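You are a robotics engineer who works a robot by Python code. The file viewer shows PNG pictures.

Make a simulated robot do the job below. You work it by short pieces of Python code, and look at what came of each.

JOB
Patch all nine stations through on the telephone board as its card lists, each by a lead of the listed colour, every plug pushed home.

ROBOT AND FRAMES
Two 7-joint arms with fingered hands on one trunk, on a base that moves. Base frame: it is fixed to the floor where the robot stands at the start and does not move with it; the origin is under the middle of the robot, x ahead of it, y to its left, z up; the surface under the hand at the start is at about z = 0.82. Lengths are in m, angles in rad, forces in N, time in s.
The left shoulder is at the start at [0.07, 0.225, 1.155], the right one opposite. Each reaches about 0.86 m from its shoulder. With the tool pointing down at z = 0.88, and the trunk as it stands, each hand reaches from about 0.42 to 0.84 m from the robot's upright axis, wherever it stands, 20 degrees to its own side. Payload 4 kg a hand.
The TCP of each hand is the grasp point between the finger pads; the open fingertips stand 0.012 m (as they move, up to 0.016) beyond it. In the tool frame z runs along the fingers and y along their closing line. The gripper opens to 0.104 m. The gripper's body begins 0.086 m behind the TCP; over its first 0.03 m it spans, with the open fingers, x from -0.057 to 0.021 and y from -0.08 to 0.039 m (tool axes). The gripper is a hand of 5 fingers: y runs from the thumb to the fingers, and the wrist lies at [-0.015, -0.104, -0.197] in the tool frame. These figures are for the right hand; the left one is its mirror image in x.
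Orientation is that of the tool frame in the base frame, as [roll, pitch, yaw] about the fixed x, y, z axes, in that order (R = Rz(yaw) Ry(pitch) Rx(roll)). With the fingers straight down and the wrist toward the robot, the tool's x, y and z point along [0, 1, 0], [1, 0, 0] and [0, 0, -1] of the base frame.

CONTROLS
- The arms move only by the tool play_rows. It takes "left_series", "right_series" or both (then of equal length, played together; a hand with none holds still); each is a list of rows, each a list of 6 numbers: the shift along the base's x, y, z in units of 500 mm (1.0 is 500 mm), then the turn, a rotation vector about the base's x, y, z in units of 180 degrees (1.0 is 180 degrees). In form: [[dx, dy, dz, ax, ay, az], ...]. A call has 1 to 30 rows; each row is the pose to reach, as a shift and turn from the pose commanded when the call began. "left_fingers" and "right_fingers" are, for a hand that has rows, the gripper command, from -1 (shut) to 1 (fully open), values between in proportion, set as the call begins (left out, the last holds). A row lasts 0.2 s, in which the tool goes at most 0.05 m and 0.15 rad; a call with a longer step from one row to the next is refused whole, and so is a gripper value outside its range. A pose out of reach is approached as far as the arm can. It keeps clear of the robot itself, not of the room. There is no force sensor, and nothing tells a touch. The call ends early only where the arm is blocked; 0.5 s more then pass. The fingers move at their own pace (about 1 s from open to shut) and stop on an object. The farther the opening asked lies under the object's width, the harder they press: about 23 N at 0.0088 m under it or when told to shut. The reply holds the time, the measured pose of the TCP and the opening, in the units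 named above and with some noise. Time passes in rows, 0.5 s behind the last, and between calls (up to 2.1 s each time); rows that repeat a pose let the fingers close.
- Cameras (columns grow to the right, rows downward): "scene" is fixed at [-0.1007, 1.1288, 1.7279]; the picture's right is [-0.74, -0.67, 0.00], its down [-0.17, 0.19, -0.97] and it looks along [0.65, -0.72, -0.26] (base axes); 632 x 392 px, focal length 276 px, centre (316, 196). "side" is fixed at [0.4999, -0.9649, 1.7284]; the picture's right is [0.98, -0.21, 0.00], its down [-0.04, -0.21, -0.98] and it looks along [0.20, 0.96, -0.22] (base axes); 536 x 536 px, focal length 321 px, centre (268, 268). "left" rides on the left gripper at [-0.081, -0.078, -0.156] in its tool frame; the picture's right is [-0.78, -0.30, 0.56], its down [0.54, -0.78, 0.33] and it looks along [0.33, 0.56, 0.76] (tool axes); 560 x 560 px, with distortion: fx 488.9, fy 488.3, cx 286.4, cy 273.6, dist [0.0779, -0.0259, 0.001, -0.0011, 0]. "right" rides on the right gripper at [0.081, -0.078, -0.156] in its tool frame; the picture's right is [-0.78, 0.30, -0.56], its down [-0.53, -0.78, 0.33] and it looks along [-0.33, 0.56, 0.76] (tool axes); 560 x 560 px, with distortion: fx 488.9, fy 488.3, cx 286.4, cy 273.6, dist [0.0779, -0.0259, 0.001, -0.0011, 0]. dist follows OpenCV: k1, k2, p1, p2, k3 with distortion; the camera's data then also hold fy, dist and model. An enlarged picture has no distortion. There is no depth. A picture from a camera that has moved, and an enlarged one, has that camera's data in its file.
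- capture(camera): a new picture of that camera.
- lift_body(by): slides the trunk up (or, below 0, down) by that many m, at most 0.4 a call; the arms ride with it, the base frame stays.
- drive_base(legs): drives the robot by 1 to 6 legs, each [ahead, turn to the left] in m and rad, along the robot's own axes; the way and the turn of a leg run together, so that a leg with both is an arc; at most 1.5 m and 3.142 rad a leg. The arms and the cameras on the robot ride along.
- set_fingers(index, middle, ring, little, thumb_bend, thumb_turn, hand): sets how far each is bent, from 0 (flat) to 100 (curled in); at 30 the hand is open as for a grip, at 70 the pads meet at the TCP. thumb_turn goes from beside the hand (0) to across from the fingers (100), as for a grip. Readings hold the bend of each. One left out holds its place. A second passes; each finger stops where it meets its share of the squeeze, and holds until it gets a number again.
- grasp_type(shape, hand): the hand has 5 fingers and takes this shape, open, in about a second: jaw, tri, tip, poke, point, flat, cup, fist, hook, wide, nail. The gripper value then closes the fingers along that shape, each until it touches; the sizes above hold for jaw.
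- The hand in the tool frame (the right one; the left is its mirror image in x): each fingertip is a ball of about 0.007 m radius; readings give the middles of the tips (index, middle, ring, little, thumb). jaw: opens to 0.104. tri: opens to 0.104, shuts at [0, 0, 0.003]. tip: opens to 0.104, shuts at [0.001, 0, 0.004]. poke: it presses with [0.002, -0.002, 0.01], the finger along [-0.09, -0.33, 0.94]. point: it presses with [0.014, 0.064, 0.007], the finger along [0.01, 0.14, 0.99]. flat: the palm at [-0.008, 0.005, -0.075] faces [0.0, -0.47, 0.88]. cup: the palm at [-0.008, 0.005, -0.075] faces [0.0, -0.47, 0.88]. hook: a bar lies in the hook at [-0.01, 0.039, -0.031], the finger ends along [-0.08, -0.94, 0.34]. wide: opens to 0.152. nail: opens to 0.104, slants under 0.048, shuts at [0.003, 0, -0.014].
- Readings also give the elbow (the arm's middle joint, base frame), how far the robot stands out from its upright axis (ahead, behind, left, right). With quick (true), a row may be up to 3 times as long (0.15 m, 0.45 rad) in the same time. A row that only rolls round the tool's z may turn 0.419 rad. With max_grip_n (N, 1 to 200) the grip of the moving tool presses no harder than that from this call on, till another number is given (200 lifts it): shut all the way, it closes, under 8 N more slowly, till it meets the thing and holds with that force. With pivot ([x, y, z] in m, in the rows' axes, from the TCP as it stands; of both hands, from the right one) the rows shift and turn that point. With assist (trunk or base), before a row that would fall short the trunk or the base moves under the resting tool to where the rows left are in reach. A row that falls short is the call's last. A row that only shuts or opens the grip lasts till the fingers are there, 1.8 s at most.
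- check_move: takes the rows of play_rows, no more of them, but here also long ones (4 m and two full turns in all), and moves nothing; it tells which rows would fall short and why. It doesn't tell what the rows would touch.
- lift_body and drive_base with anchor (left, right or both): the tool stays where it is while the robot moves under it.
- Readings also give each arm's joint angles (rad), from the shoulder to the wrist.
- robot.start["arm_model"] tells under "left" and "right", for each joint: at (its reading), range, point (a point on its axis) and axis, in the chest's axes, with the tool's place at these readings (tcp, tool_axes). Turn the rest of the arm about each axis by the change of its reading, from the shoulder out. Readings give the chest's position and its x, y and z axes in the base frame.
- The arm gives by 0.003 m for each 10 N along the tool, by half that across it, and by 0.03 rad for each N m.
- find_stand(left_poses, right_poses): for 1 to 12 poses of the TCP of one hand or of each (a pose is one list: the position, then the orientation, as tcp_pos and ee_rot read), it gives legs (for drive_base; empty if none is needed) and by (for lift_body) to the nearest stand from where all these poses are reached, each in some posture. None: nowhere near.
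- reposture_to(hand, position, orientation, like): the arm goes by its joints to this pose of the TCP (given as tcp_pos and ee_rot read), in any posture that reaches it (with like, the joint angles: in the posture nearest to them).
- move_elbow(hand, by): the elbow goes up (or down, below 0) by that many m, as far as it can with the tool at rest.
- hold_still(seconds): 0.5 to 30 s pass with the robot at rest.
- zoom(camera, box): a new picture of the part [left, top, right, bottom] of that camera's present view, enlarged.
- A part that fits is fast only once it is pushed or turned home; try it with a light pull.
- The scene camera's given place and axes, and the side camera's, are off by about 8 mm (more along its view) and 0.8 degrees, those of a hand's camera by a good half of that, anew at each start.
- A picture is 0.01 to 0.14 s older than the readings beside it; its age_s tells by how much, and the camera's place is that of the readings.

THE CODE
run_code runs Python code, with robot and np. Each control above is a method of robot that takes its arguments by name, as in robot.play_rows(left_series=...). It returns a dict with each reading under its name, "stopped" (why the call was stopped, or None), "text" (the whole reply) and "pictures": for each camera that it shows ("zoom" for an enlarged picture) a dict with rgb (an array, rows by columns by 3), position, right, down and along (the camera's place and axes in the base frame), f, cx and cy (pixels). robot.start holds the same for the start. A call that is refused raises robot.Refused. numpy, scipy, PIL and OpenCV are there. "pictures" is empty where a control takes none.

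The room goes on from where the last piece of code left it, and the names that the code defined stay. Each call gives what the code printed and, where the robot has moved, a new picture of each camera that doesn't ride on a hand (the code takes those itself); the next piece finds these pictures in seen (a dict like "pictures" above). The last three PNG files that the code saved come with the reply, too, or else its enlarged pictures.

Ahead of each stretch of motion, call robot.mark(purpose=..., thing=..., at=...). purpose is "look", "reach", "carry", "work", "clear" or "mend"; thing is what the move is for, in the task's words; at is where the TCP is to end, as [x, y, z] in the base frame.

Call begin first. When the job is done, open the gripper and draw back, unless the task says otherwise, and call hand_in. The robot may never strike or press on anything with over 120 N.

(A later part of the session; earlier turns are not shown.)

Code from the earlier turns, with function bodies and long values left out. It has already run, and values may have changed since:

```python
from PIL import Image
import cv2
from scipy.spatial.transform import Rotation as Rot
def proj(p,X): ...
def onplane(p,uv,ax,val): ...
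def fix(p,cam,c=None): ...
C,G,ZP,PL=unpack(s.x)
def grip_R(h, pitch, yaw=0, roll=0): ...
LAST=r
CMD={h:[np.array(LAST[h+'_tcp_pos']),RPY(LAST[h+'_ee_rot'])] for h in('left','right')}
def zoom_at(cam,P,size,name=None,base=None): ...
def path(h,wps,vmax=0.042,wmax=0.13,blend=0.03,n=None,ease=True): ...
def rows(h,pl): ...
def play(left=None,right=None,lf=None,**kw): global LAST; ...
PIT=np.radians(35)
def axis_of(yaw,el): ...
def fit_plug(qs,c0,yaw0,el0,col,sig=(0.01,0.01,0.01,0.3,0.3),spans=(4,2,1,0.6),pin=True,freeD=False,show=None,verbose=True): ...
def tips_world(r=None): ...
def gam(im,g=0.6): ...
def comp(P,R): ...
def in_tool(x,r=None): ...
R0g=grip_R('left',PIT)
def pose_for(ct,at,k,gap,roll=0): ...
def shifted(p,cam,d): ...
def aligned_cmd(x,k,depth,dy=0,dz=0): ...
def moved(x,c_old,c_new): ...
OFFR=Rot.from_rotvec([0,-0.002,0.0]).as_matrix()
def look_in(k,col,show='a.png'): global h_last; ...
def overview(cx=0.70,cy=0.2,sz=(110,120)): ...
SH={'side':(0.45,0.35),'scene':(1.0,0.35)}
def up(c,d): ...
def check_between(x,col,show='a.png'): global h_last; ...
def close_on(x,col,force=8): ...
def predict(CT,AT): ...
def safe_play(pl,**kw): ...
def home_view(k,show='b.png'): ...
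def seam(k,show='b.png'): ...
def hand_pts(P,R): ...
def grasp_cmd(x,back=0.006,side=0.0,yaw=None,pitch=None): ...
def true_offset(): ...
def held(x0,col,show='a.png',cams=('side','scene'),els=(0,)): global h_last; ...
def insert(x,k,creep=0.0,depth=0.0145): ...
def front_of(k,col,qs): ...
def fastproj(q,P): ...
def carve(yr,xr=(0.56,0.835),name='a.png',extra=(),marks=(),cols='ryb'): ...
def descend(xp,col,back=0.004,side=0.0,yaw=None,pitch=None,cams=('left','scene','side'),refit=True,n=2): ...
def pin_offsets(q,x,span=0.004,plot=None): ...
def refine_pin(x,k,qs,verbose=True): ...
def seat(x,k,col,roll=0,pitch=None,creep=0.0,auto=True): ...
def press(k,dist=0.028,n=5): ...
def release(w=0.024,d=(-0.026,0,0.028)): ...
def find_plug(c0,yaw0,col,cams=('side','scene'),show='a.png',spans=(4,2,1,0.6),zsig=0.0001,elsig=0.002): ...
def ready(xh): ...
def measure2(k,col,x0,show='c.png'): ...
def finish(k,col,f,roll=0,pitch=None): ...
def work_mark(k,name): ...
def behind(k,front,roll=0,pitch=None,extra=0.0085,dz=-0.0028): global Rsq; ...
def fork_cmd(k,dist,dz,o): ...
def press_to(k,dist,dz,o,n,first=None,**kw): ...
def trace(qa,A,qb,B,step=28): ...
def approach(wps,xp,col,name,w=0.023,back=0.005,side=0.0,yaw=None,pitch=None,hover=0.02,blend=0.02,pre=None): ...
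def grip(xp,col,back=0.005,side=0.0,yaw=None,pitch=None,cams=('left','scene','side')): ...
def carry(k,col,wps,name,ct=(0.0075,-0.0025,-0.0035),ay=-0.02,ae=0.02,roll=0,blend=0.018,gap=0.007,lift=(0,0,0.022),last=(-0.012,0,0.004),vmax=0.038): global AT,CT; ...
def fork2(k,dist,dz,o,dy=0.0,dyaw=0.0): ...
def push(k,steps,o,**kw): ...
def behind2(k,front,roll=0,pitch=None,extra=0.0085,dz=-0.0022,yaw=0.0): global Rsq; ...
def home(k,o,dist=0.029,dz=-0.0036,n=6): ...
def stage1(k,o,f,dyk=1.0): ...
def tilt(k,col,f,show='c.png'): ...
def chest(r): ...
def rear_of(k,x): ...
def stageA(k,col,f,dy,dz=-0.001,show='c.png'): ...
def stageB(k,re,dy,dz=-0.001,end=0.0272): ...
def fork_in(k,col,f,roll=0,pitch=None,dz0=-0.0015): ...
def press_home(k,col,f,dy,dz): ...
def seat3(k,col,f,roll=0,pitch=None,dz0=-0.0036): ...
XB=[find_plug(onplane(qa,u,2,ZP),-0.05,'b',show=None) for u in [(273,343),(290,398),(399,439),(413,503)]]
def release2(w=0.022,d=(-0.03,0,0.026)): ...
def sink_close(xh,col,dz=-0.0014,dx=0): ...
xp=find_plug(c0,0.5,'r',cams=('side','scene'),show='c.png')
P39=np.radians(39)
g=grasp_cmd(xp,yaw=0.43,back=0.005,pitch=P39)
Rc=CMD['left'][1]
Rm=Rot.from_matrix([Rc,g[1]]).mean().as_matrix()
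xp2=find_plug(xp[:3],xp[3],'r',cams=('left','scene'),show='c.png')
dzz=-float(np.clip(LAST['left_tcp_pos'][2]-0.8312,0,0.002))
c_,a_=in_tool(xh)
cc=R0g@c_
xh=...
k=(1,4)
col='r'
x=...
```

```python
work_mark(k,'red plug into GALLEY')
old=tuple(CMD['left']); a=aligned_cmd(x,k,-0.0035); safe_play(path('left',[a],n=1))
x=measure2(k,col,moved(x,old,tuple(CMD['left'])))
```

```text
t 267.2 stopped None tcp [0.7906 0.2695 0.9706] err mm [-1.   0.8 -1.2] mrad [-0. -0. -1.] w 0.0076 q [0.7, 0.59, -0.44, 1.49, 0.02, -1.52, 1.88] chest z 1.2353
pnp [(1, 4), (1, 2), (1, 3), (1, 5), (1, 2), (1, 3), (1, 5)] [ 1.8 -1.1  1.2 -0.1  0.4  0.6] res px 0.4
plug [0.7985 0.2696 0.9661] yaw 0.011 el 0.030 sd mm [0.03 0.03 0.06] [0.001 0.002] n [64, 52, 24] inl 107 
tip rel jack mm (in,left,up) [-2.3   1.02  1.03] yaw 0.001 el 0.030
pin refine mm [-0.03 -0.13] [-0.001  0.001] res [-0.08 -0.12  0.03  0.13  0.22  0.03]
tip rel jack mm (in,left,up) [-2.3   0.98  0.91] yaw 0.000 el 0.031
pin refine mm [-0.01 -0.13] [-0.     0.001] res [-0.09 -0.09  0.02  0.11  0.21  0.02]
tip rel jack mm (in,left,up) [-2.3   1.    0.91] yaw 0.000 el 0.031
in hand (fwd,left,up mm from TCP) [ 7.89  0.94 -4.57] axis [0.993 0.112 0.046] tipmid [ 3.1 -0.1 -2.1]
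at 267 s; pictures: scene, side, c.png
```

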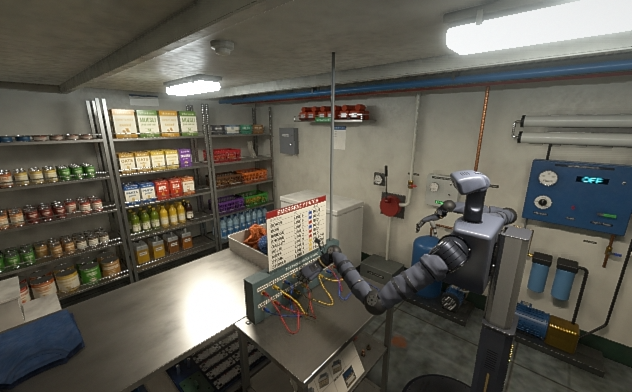

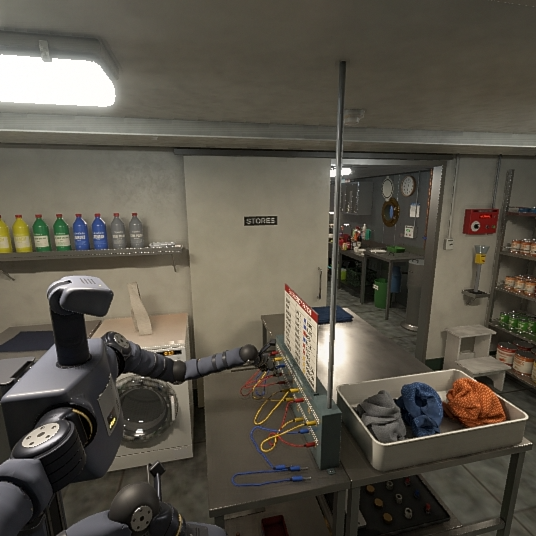

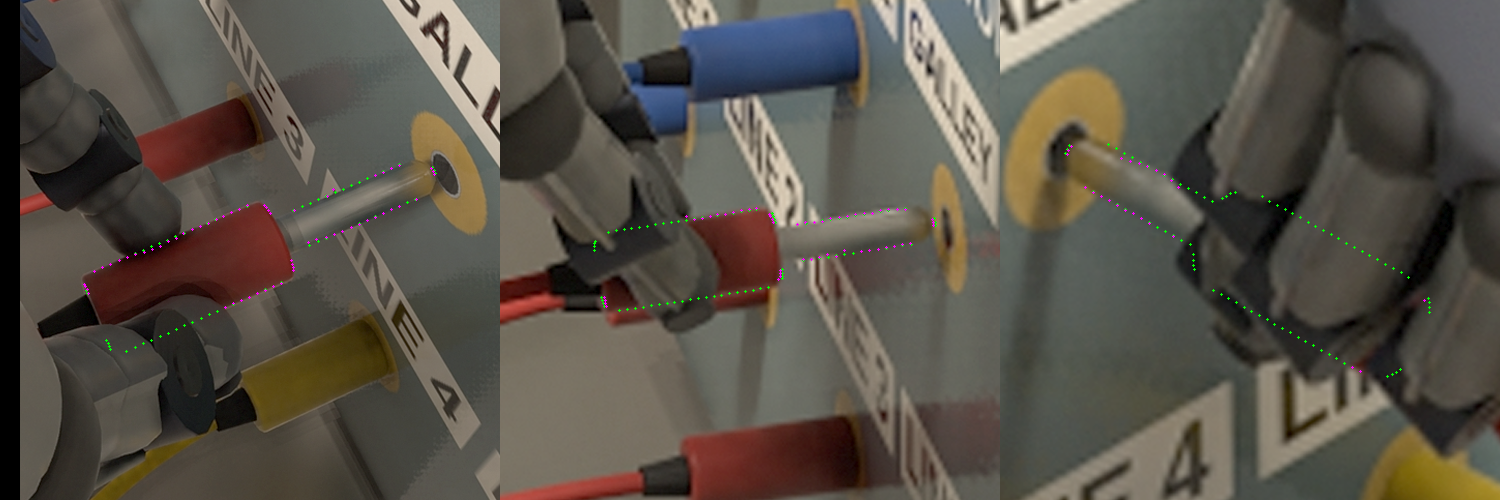

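```python
insert(x,k,creep=0.012)
qs=look_in(k,col); f=front_of(k,col,qs); print(f)
```

```text
t 268.6 stopped None tcp [0.8079 0.2695 0.9744] err mm [-0.8  1.7  1.8] mrad [ 1.  0. -1.] w 0.0077 q [0.78, 0.56, -0.48, 1.38, 0.04, -1.52, 1.85] chest z 1.2352
left [(np.float64(50.5), np.float64(18.7)), (np.float64(4.0), np.float64(-0.0))]; side [(np.float64(74.2), np.float64(41.0)), (np.float64(28.5), np.float64(11.2)), (np.float64(4.2), np.float64(-0.0))]; scene [(np.float64(74.2), np.float64(69.5)), (np.float64(49.0), np.float64(44.2)), (np.float64(12.0), np.float64(-0.0))]; 
0.01862499999999996
at 269 s; pictures: scene, side, a.png
```

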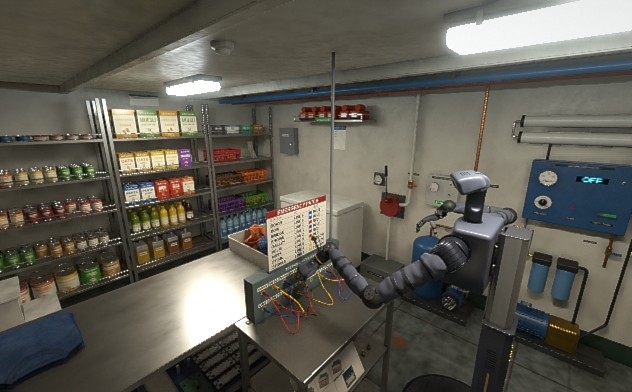

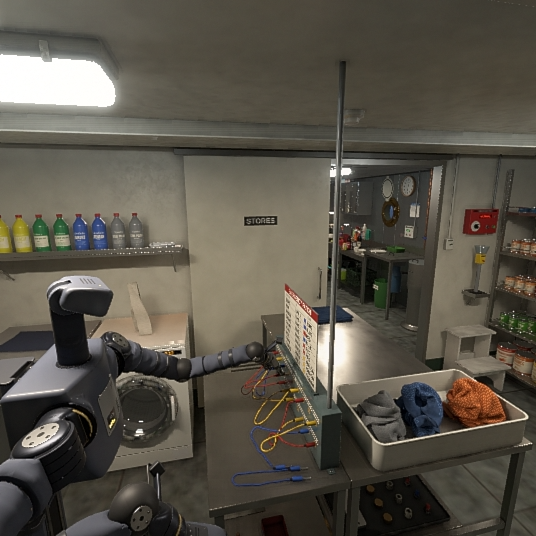

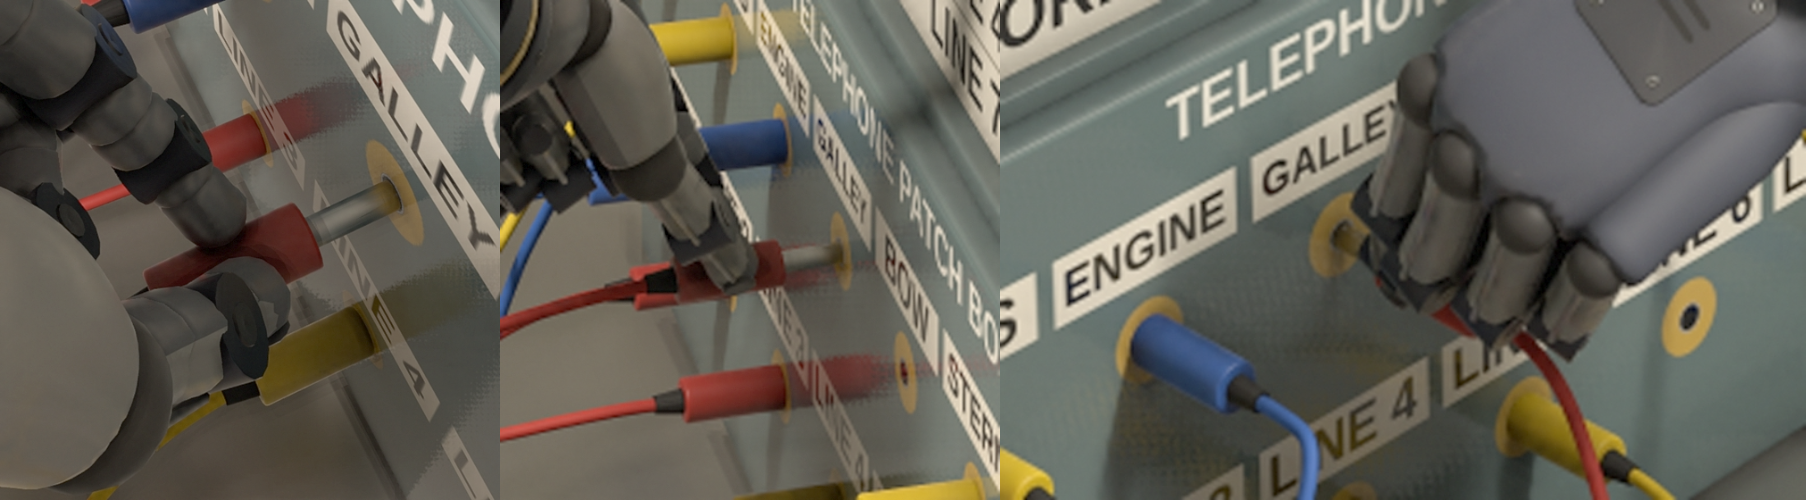

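```python
re,mid,ok=seat3(k,col,f-0.0003,dz0=-0.004)
oa,ob=overview(0.70,0.03,(100,100))
```

```text
t 270.3 stopped None tcp [0.7863 0.269  0.9644] err mm [-0.4  0.4 -0.1] mrad [-1. -2. -4.] w 0.0193 q [0.7, 0.56, -0.46, 1.48, -0.05, -1.58, 1.99] chest z 1.2352
pnp [(0, 1), (1, 3), (1, 4), (1, 4), (1, 3), (0, 1)] [ 0.2 -0.2 -0.2 -0.6  0.2 -0.2] res px 0.2
offset [-1.1  0.3 -0. ] OFFP [-1.2  0.7  0.5] true tip mid [-58.8   0.   -4.1]
pnp [(1, 4), (0, 1), (1, 3), (0, 1)] [ 0.3 -0.4  0.2 -0.5  0.2 -0.2] res px 0.2
plug [0.8119 0.2685 0.9653] yaw 0.014 el 0.024 sd mm [0.03 0.03 0.06] [0.001 0.003] n [74, 69, 53] inl 145 
tip rel jack mm (in,left,up) [11.06 -0.06 -0.1 ] yaw 0.004 el 0.024
rear [-50.92  -0.29  -1.55]; front [-18.93  -0.17  -0.8 ]; mouth [-0.11 -0.1  -0.36]; 
fork rel plug rear mm [-7.9  0.3 -2.6]
dy,dz -1.4 -2.7
t 272.2 stopped None tcp [0.7962 0.2708 0.9659] err mm [-4.9  3.5  0.1] mrad [4. 5. 0.] w 0.0021 q [0.74, 0.53, -0.47, 1.42, -0.06, -1.57, 1.97] chest z 1.2355
defl [-3.7  2.8 -0.4] tips [[-47.4, 8.6, -3.0], [-50.2, -4.9, -3.1]]
pnp [(1, 4), (0, 1), (1, 3), (0, 1), (1, 5)] [ 2.6 -0.5 -0.7 -0.2 -0.6  1.5] res px 0.6
plug [0.8203 0.2695 0.9668] yaw -0.007 el 0.001 sd mm [0.03 0.03 0.05] [0.002 0.003] n [71, 68, 47] inl 150 
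tip rel jack mm (in,left,up) [19.57 -0.16  0.44] yaw -0.017 el 0.001
rear [-42.42   0.88   0.35]; front [-10.42   0.33   0.41]; mouth [1.92 0.12 0.44]; 
fork over plug mm -3.4 ok True
t 273.2 stopped None tcp [0.808  0.2709 0.966 ] err mm [-10.1   4.7   0.4] mrad [ 4. 10.  6.] w 0.0018 q [0.78, 0.5, -0.48, 1.34, -0.07, -1.54, 1.96] chest z 1.2339
defl [-8.9  4.  -0.1] tips [[-35.7, 8.7, -3.0], [-38.7, -5.2, -3.6]]
px/mm 15.8
at 273 s; pictures: scene, side, c.png, a.png, b.png
```

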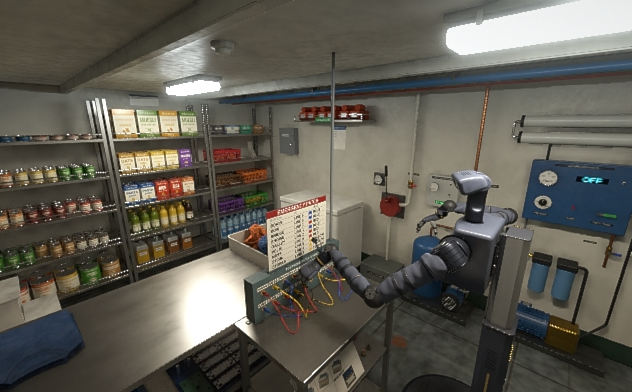

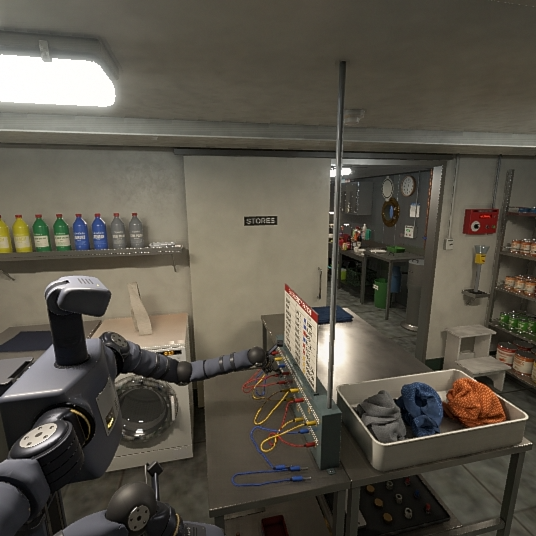

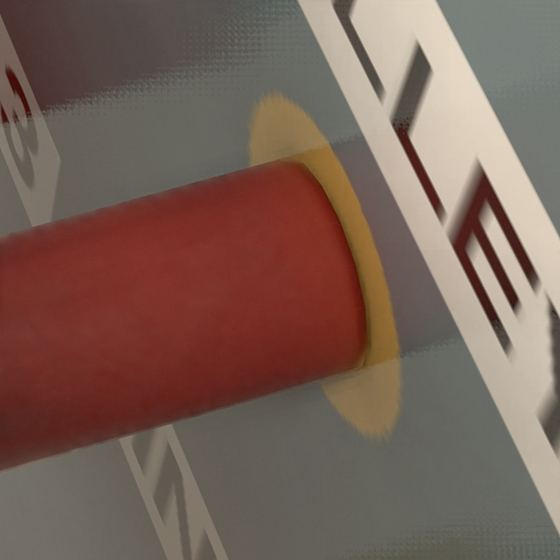

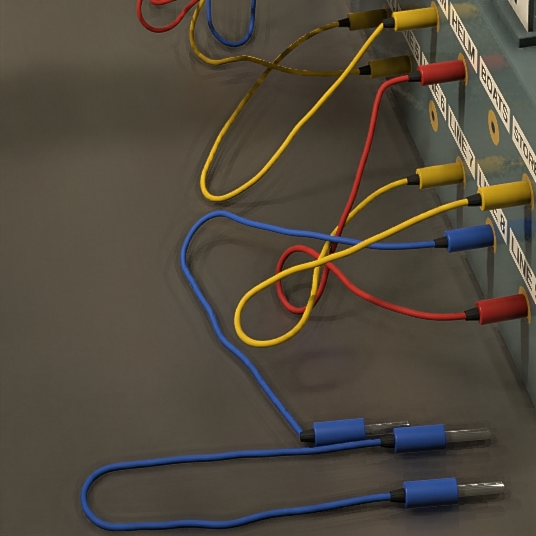

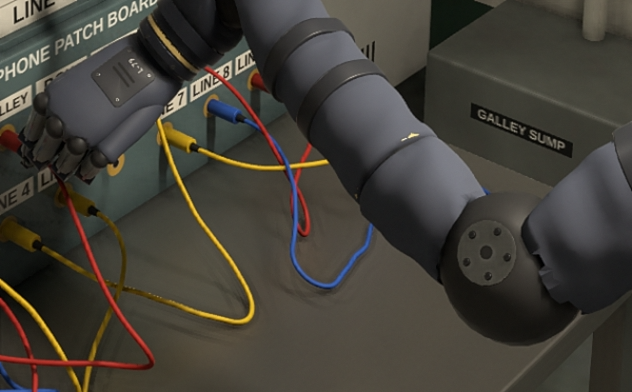

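```python
p=zoom_at('side',[0.74,-0.09,0.829],40,'a.png',robot.start['pictures']['side']); qa=shifted(p,'side',SH['side'])
qo=shifted(oa,'side',SH['side'])
xp=find_plug(onplane(qo,(339,432),2,ZP),-0.08,'b',cams=('side',),show='c.png')
x16=find_plug(XB[2][:3],XB[2][3],'b',cams=('side',),show=None)
print([np.round(onplane(qo,u,2,0.824),4) for u in [(380,442),(350,446),(320,450),(280,452),(240,454),(300,434),(280,405),(255,370),(225,343)]])
```

```text
plug [ 0.7194 -0.0817  0.8291] yaw -0.114 el -0.000 sd mm [0.06 0.11 0.1 ] [0.003 0.002] n [58] inl 47 
plug [ 0.7683 -0.0966  0.8291] yaw -0.131 el -0.001 sd mm [0.08 0.11 0.1 ] [0.003 0.002] n [83] inl 54 
[array([ 0.7445, -0.0892,  0.824 ]), array([ 0.7251, -0.0882,  0.824 ]), array([ 0.7058, -0.0871,  0.824 ]), array([ 0.6808, -0.0833,  0.824 ]), array([ 0.6558, -0.0794,  0.824 ]), array([ 0.6961, -0.0725,  0.824 ]), array([ 0.6884, -0.0473,  0.824 ]), array([ 0.6781, -0.0154,  0.824 ]), array([0.6626, 0.0118, 0.824 ])]
at 273 s; pictures: a.png, c.png
```

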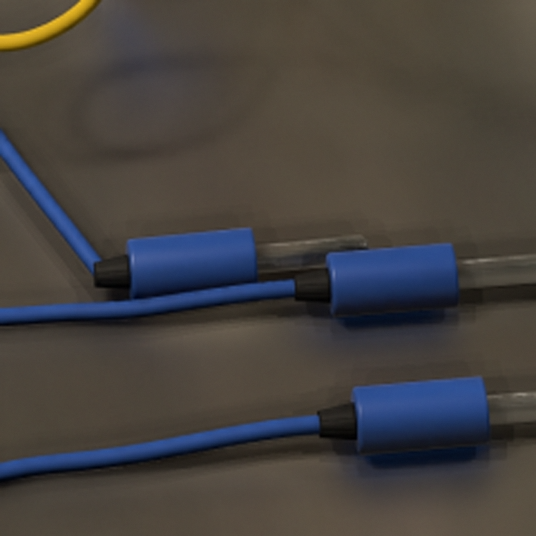

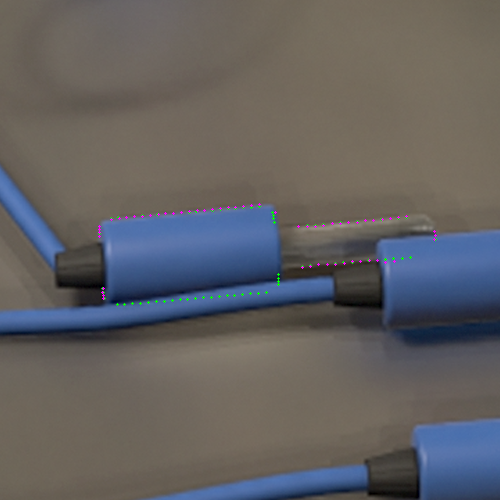

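```python
release2(0.024,d=(-0.036,-0.004,0.028))
g=grasp_cmd(xp,yaw=-0.09,back=0.004); Rr=OFFR.T@grip_R('left',PIT,-0.05,-0.12)
r=approach([(np.array([0.745,0.17,1.0]),CMD['left'][1]),(np.array([0.738,0.0,0.99]),Rr),(np.array([0.728,-0.078,0.935]),Rr)],xp,'b','blue plug for BOW',w=0.024,yaw=-0.09,back=0.004,pre=[(0.004,0,0.05)],hover=0.018)
oa,ob=overview(0.72,-0.06,(60,60))
xp2=find_plug(xp[:3],xp[3],'b',cams=('left',),show=None)
p=zoom_at('left',[0.72,-0.085,0.826],260,None); q=fix(p,'left'); im=gam(p['rgb'],0.6).copy()
for xx in np.arange(0.70,0.751,0.01):
    for yy in np.arange(-0.11,-0.059,0.01):
        uv=proj(q,[xx,yy,0.826])[0]; cv2.circle(im,(int(uv[0]),int(uv[1])),2,(0,255,0),-1)
        if abs(xx-0.72)<1e-4 or abs(yy+0.09)<1e-4: cv2.putText(im,'%d,%d'%(round(xx*100),round(yy*100)),(int(uv[0])+3,int(uv[1])),0,0.35,(0,255,255))
Image.fromarray(im).save('c.png')
```

```text
t 274.5 stopped None tcp [0.781  0.2641 0.9932] err mm [-1.1  1.9 -0.4] mrad [-0.  2.  3.] w 0.027 q [0.73, 0.56, -0.46, 1.53, -0.04, -1.66, 1.96] chest z 1.2366
t 277.6 stopped None tcp [ 0.7127 -0.0806  0.8492] err mm [-1.6  0.4  0.7] mrad [-2.  0. -3.] w 0.0269 q [0.61, -0.01, -0.92, 1.34, -0.4, -1.79, 2.42] chest z 1.2363
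plug [ 0.7219 -0.081   0.829 ] yaw -0.101 el -0.000 sd mm [0.06 0.05 0.13] [0.002 0.002] n [74] inl 50
at 278 s; pictures: scene, side, a.png, b.png, c.png
```

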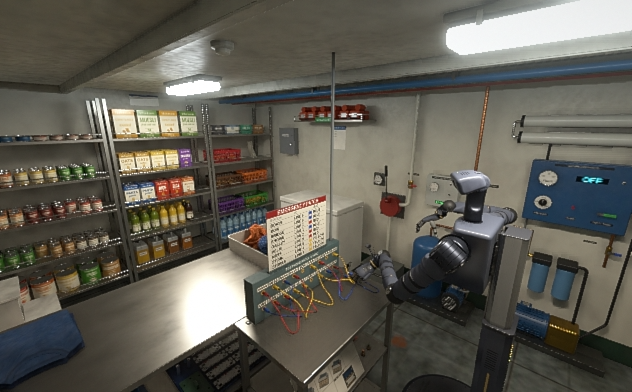

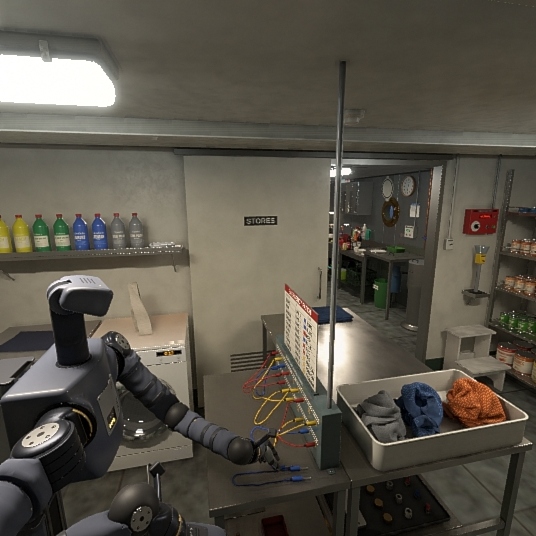

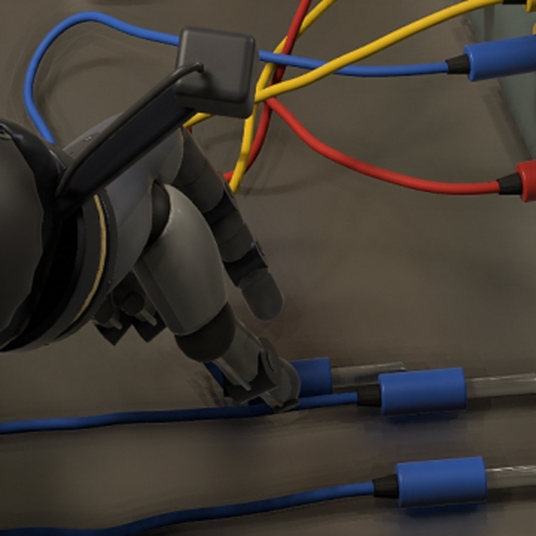

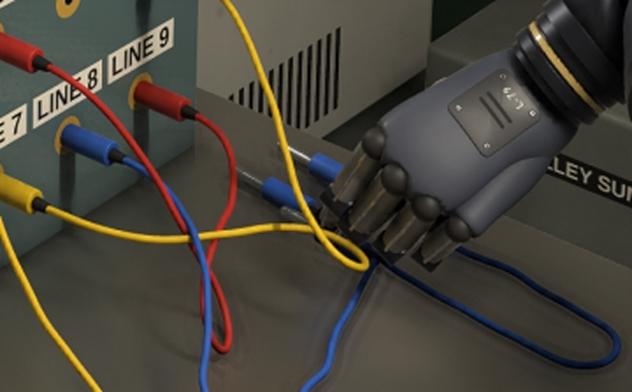

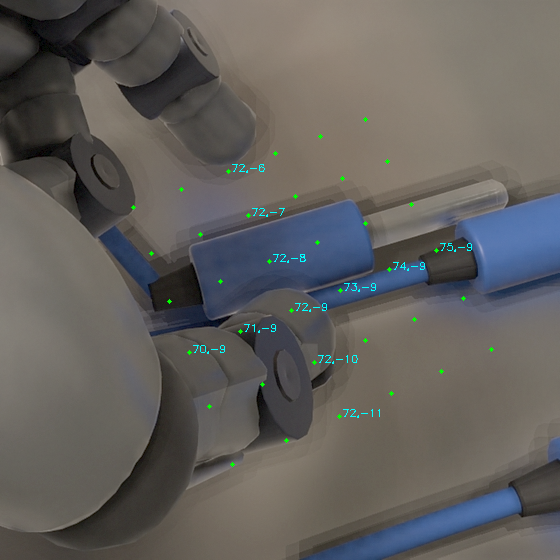

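```python
xp2=np.r_[0.721,-0.0812,ZP,-0.105,0]
g=grasp_cmd(xp2,yaw=-0.07,back=0.003); g=up(g,[0.0004,0.0003,0]); print(g[0])
robot.mark(purpose='reach',thing='blue plug for BOW',at=(g[0]+[0,0.021,0]).tolist())
r=safe_play([up(g,[0,0.001,0.010]),up(g,[0,0.005,0.0068]),up(g,[0.0005,0.013,0.0066]),up(g,[0.001,0.020,0.0062]),up(g,[0.001,0.022,0.002]),up(g,[0.001,0.022,-0.0003])])
print(tips_world()[[0,4]])
xq=xp2.copy(); xq[1]+=0.016
xq=fit_plug([fix(zoom_at('left',xq[:3]+0.01*axis_of(0,0),280),'left')],xq[:3],xq[3],0,'b',sig=(0.01,0.01,0.0001,0.3,0.002),spans=(6,4,2,1,0.6),show='c.png')
xh=check_between(xq,'b')
```

```text
[ 0.7173 -0.0803  0.8305]
t 279.3 stopped None tcp [ 0.7173 -0.0572  0.8325] err mm [-1.   1.1  2.3] mrad [-5. -3.  1.] w 0.0262 q [0.59, 0.03, -0.92, 1.32, -0.38, -1.75, 2.45] chest z 1.2363
[[ 0.7205 -0.0381  0.8288]
 [ 0.7177 -0.0771  0.8308]]
plug [ 0.7222 -0.0632  0.8299] yaw -0.028 el -0.000 sd mm [0.06 0.09 0.25] [0.002 0.002] n [74] inl 56 
in hand (fwd,left,up mm from TCP) [ 5.2  -5.61 -2.43] axis [ 0.999  0.038 -0.002] tipmid [ 1.8 -0.3 -2.7]
at 279 s; pictures: scene, side, c.png, a.png
```

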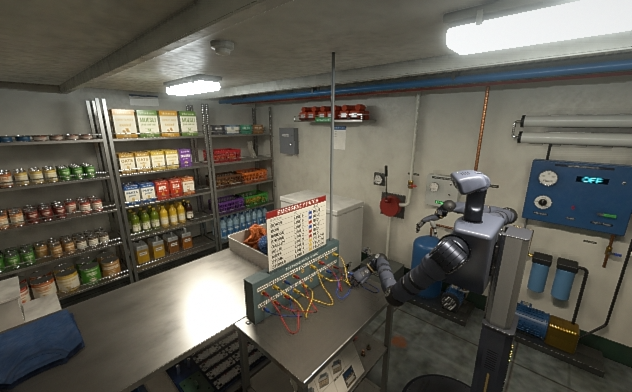

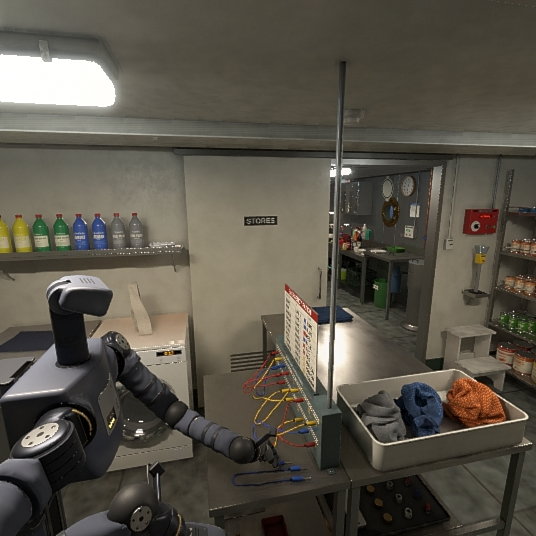

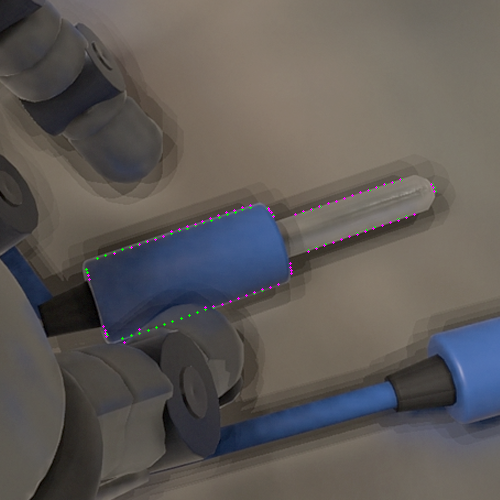

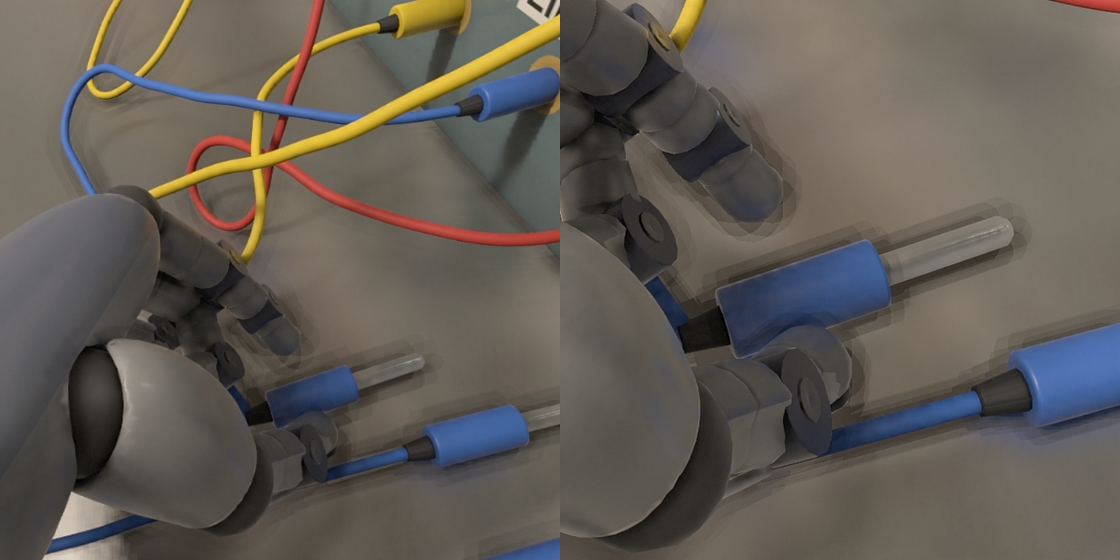

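```python
c=up(CMD['left'],[-0.0012,-0.001,-0.001]); r=play(left=[c]*4,lf=-1,max_grip_n=8); print(r['left_fingertips'][0],r['left_fingertips'][4])
xh[1]+=0.003; xh=check_between(xh,'b')
```

```text
t 280.6 stopped None tcp [ 0.7147 -0.0567  0.8323] err mm [-2.4  2.6  3.1] mrad [-2. -7.  1.] w 0.0062 q [0.59, 0.03, -0.92, 1.32, -0.39, -1.75, 2.45] chest z 1.2364
[-0.001, 0.0112, 0.005] [-0.0008, -0.0131, 0.003]
in hand (fwd,left,up mm from TCP) [ 8.87 -2.28 -4.81] axis [ 0.997  0.072 -0.007] tipmid [ 3.  -1.  -2.8]
at 281 s; pictures: scene, side, a.png
```

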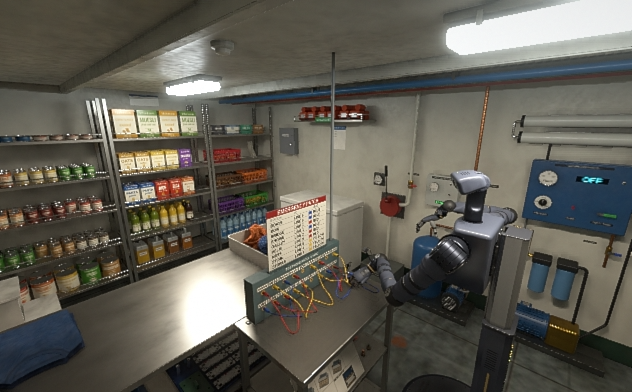

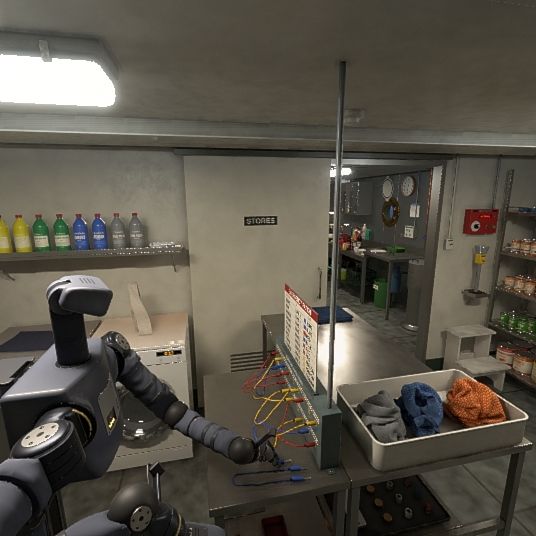

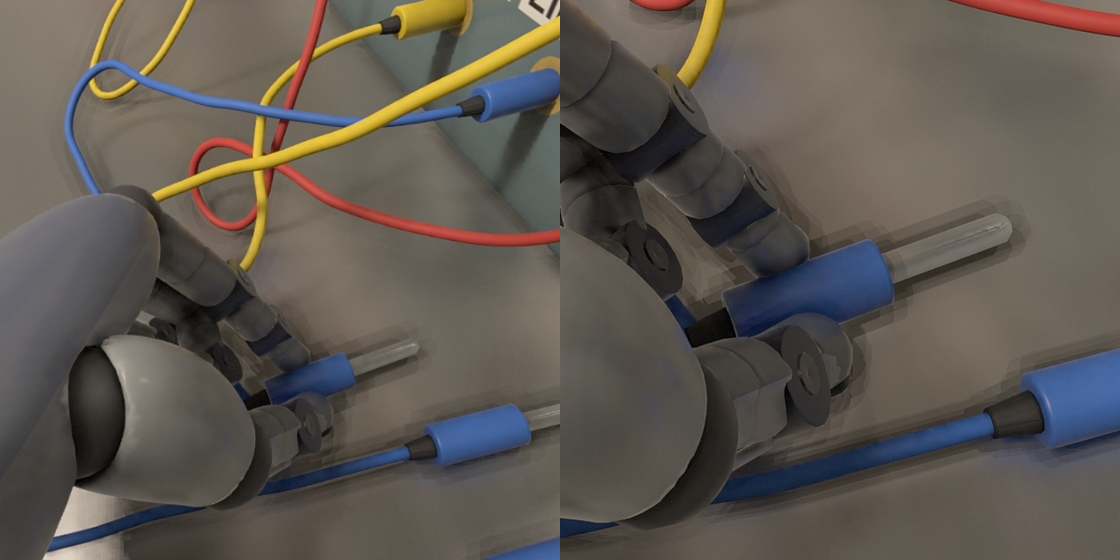

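```python
k=(1,5); col='b'
CT=R0g.T@np.array((0.0080,-0.002,-0.0048)); AT=R0g.T@axis_of(-0.01,0.0)
Pi,Ri=pose_for(CT,AT,k,0.008); ci=comp(Pi,Ri); c=tuple(CMD['left'])
def plan(xb,roll,yaw,zb=0.90):
    Rr=OFFR.T@grip_R('left',PIT,yaw,roll)
    w_=[up(c,[-0.002,-0.006,0.02]),(np.array([xb+0.025,-0.068,0.872]),Rr),(np.array([xb,-0.045,zb]),Rr),(np.array([xb,0.03,zb+0.035]),Rr),(np.array([0.68,0.13,0.965]),ci[1]),(np.array([0.735,0.2,0.978]),ci[1]),up(ci,[-0.012,0,0.001]),ci]
    return [up(c,[0,0,0.003])]+path('left',w_,blend=0.016,vmax=0.038)
for xb,roll,yaw in ((0.645,0,-0.07),(0.645,-0.15,-0.15),(0.645,-0.25,-0.25),(0.66,-0.15,-0.15)):
    pl=plan(xb,roll,yaw); print(xb,roll,yaw,len(pl),robot.check_move(left_series=rows('left',pl))['text'].split('\n')[0])
```

```text
0.645 0 -0.07 14 every row is in reach
0.645 -0.15 -0.15 14 every row is in reach
0.645 -0.25 -0.25 15 every row is in reach
0.66 -0.15 -0.15 14 every row is in reach
at 281 s; pictures: scene, side
```

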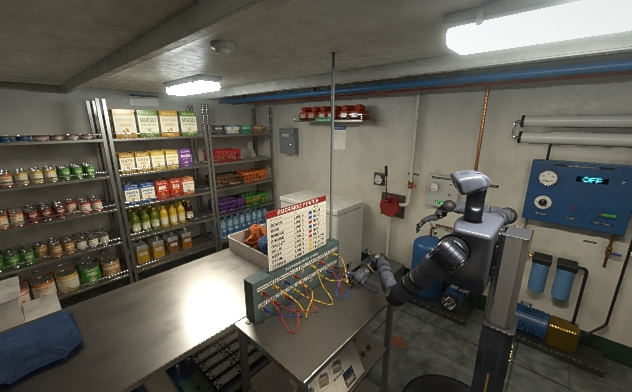

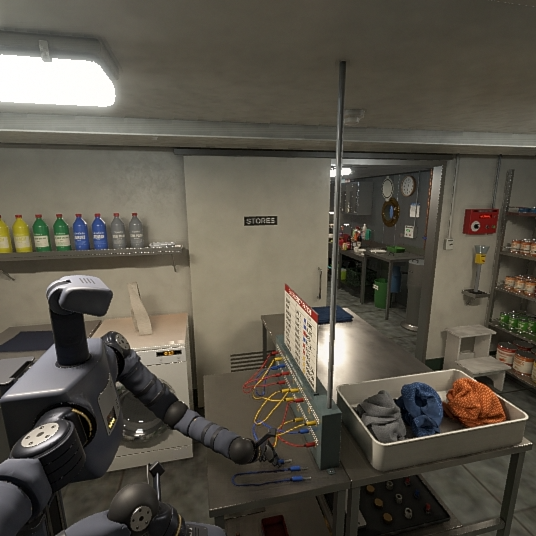

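```python
robot.mark(purpose='carry',thing='blue plug to BOW',at=Pi.tolist())
Rr=OFFR.T@grip_R('left',PIT,-0.1,-0.1)
w_=[up(c,[-0.002,-0.006,0.02]),(np.array([0.655,-0.072,0.868]),Rr),(np.array([0.642,-0.055,0.925]),Rr),(np.array([0.648,0.0,0.945]),Rr),(np.array([0.665,0.06,0.955]),Rr)]
r=safe_play([up(c,[0,0,0.003])]+path('left',w_,blend=0.014,vmax=0.038)); print(r['left_fingertips'][0],r['left_fingertips'][4])
oa,ob=overview(0.68,0.05,(90,100))
```

```text
t 283.3 stopped None tcp [0.6645 0.0603 0.9558] err mm [-0.5  0.3  0.8] mrad [ 2.  0. -2.] w 0.0017 q [0.42, 0.22, -0.52, 2.0, -0.36, -1.96, 1.98] chest z 1.2346
[-0.001, 0.0112, 0.005] [-0.0002, -0.0126, 0.0035]
at 283 s; pictures: scene, side, a.png, b.png
```

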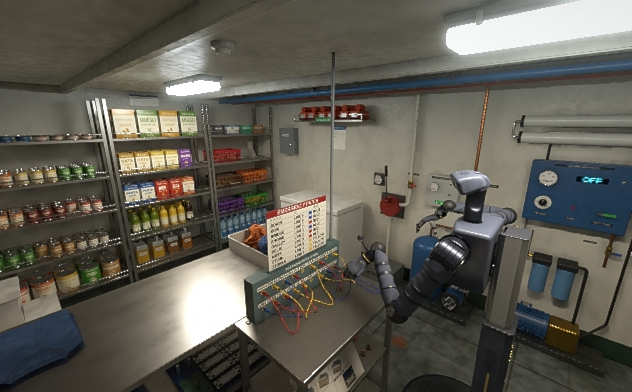

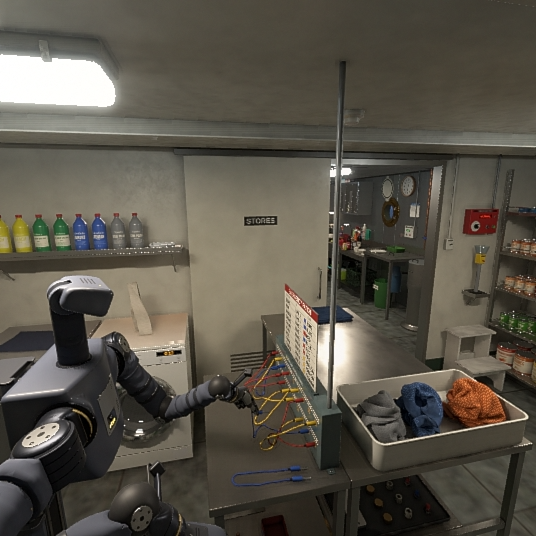

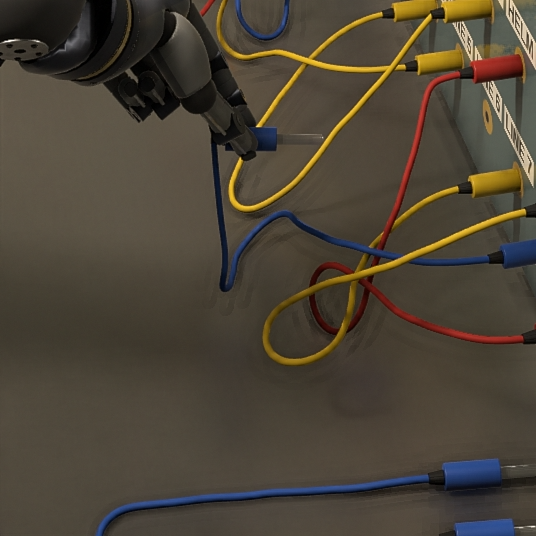

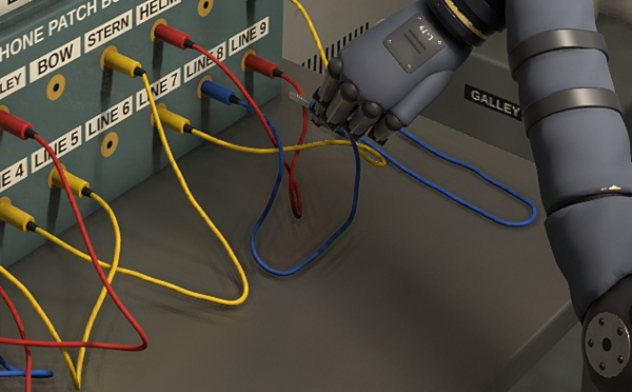

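```python
w_=[(np.array([0.69,0.14,0.975]),ci[1]),(np.array([0.738,0.2,0.978]),ci[1]),up(ci,[-0.012,0,0.001]),ci]
r=safe_play(path('left',w_,blend=0.018,vmax=0.038)); print(r['left_fingertips'][0],r['left_fingertips'][4])
x=measure2(k,col,predict(CT,AT))
oa,ob=overview(0.70,0.10,(90,100))
```

```text
t 285.2 stopped None tcp [0.7857 0.2057 0.9703] err mm [-0.9  2.  -0.4] mrad [ 0. -1.  1.] w 0.0022 q [0.67, 0.34, -0.37, 1.5, -0.28, -1.67, 1.92] chest z 1.237
[-0.0013, 0.0105, 0.0058] [0.0008, -0.0119, 0.0027]
pnp [(1, 5), (1, 5)] [-0.  -1.9  0.2 -0.9  0.   0.2] res px 0.4
plug [0.7926 0.2031 0.9644] yaw -0.070 el -0.034 sd mm [0.04 0.04 0.05] [0.002 0.002] n [52, 50, 43] inl 107 
tip rel jack mm (in,left,up) [-9.01 -3.22 -3.61] yaw -0.080 el -0.034
pin refine mm [-0.02 -0.06] [ 0.001 -0.   ] res [-0.06  0.08  0.01 -0.04 -0.03  0.01]
tip rel jack mm (in,left,up) [-9.01 -3.21 -3.68] yaw -0.079 el -0.035
pin refine mm [-0.02 -0.06] [ 0.001 -0.   ] res [-0.06  0.08  0.01 -0.04 -0.03  0.01]
tip rel jack mm (in,left,up) [-9.01 -3.21 -3.68] yaw -0.079 el -0.035
in hand (fwd,left,up mm from TCP) [ 6.84 -2.85 -5.93] axis [ 0.995 -0.09  -0.034] tipmid [ 2.6 -0.7 -3.3]
at 285 s; pictures: scene, side, c.png, a.png, b.png
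```

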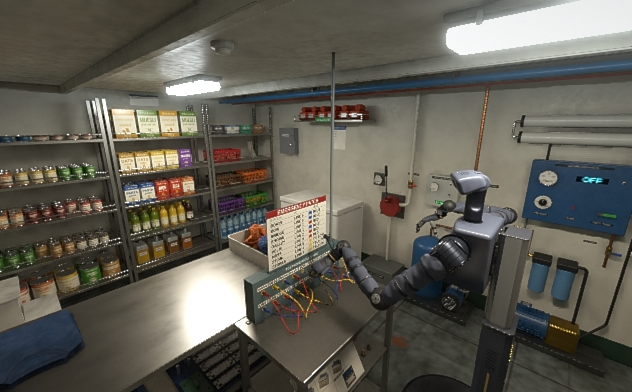

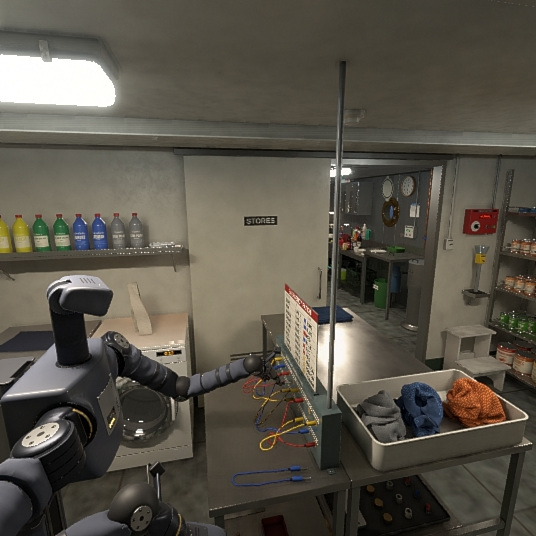

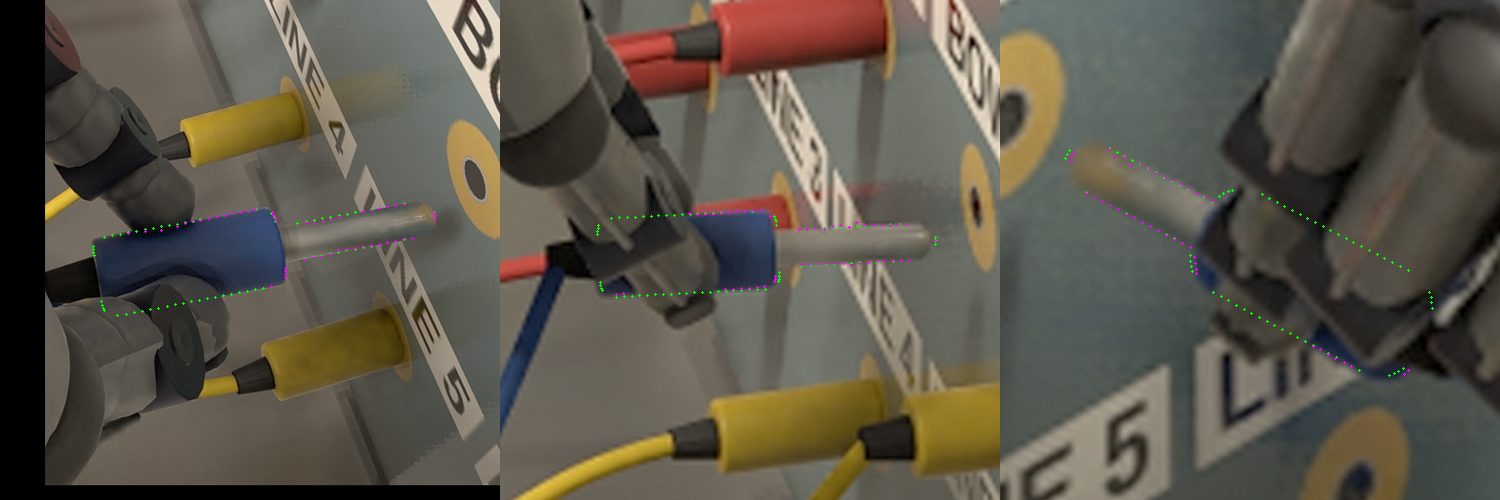

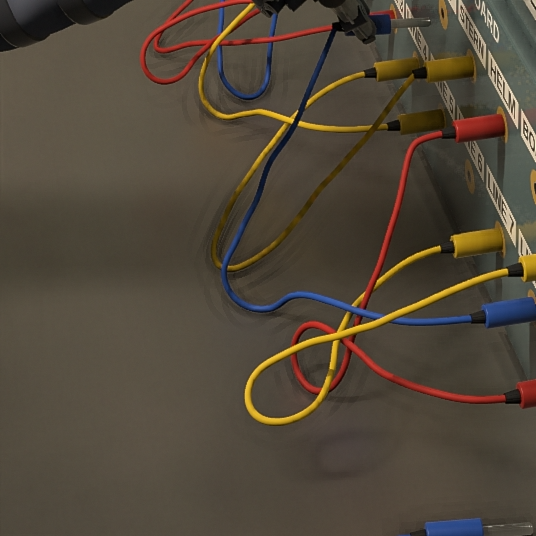

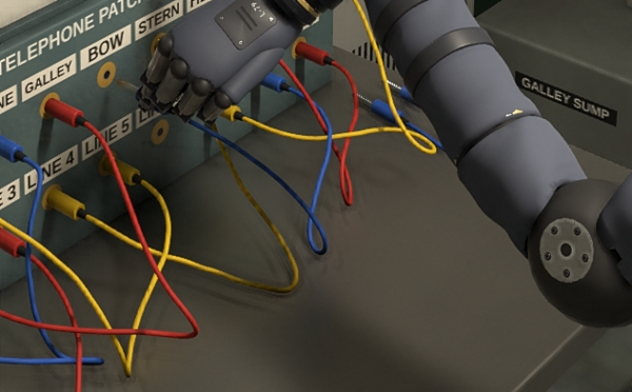

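```python
work_mark(k,'blue plug into BOW')
insert(x,k)
qs=look_in(k,col); f=front_of(k,col,qs); print(f)
```

```text
t 287.0 stopped None tcp [0.8088 0.2045 0.9746] err mm [-0.8  1.5  2. ] mrad [-2. -1. -0.] w 0.0015 q [0.74, 0.28, -0.38, 1.37, -0.34, -1.65, 1.99] chest z 1.237
left [(np.float64(49.5), np.float64(17.7))]; side [(np.float64(63.2), np.float64(59.5)), (np.float64(31.0), np.float64(19.0))]; scene [(np.float64(46.5), np.float64(42.2)), (np.float64(24.0), np.float64(19.7))]; 
0.01762499999999996
at 287 s; pictures: scene, side, a.png
```

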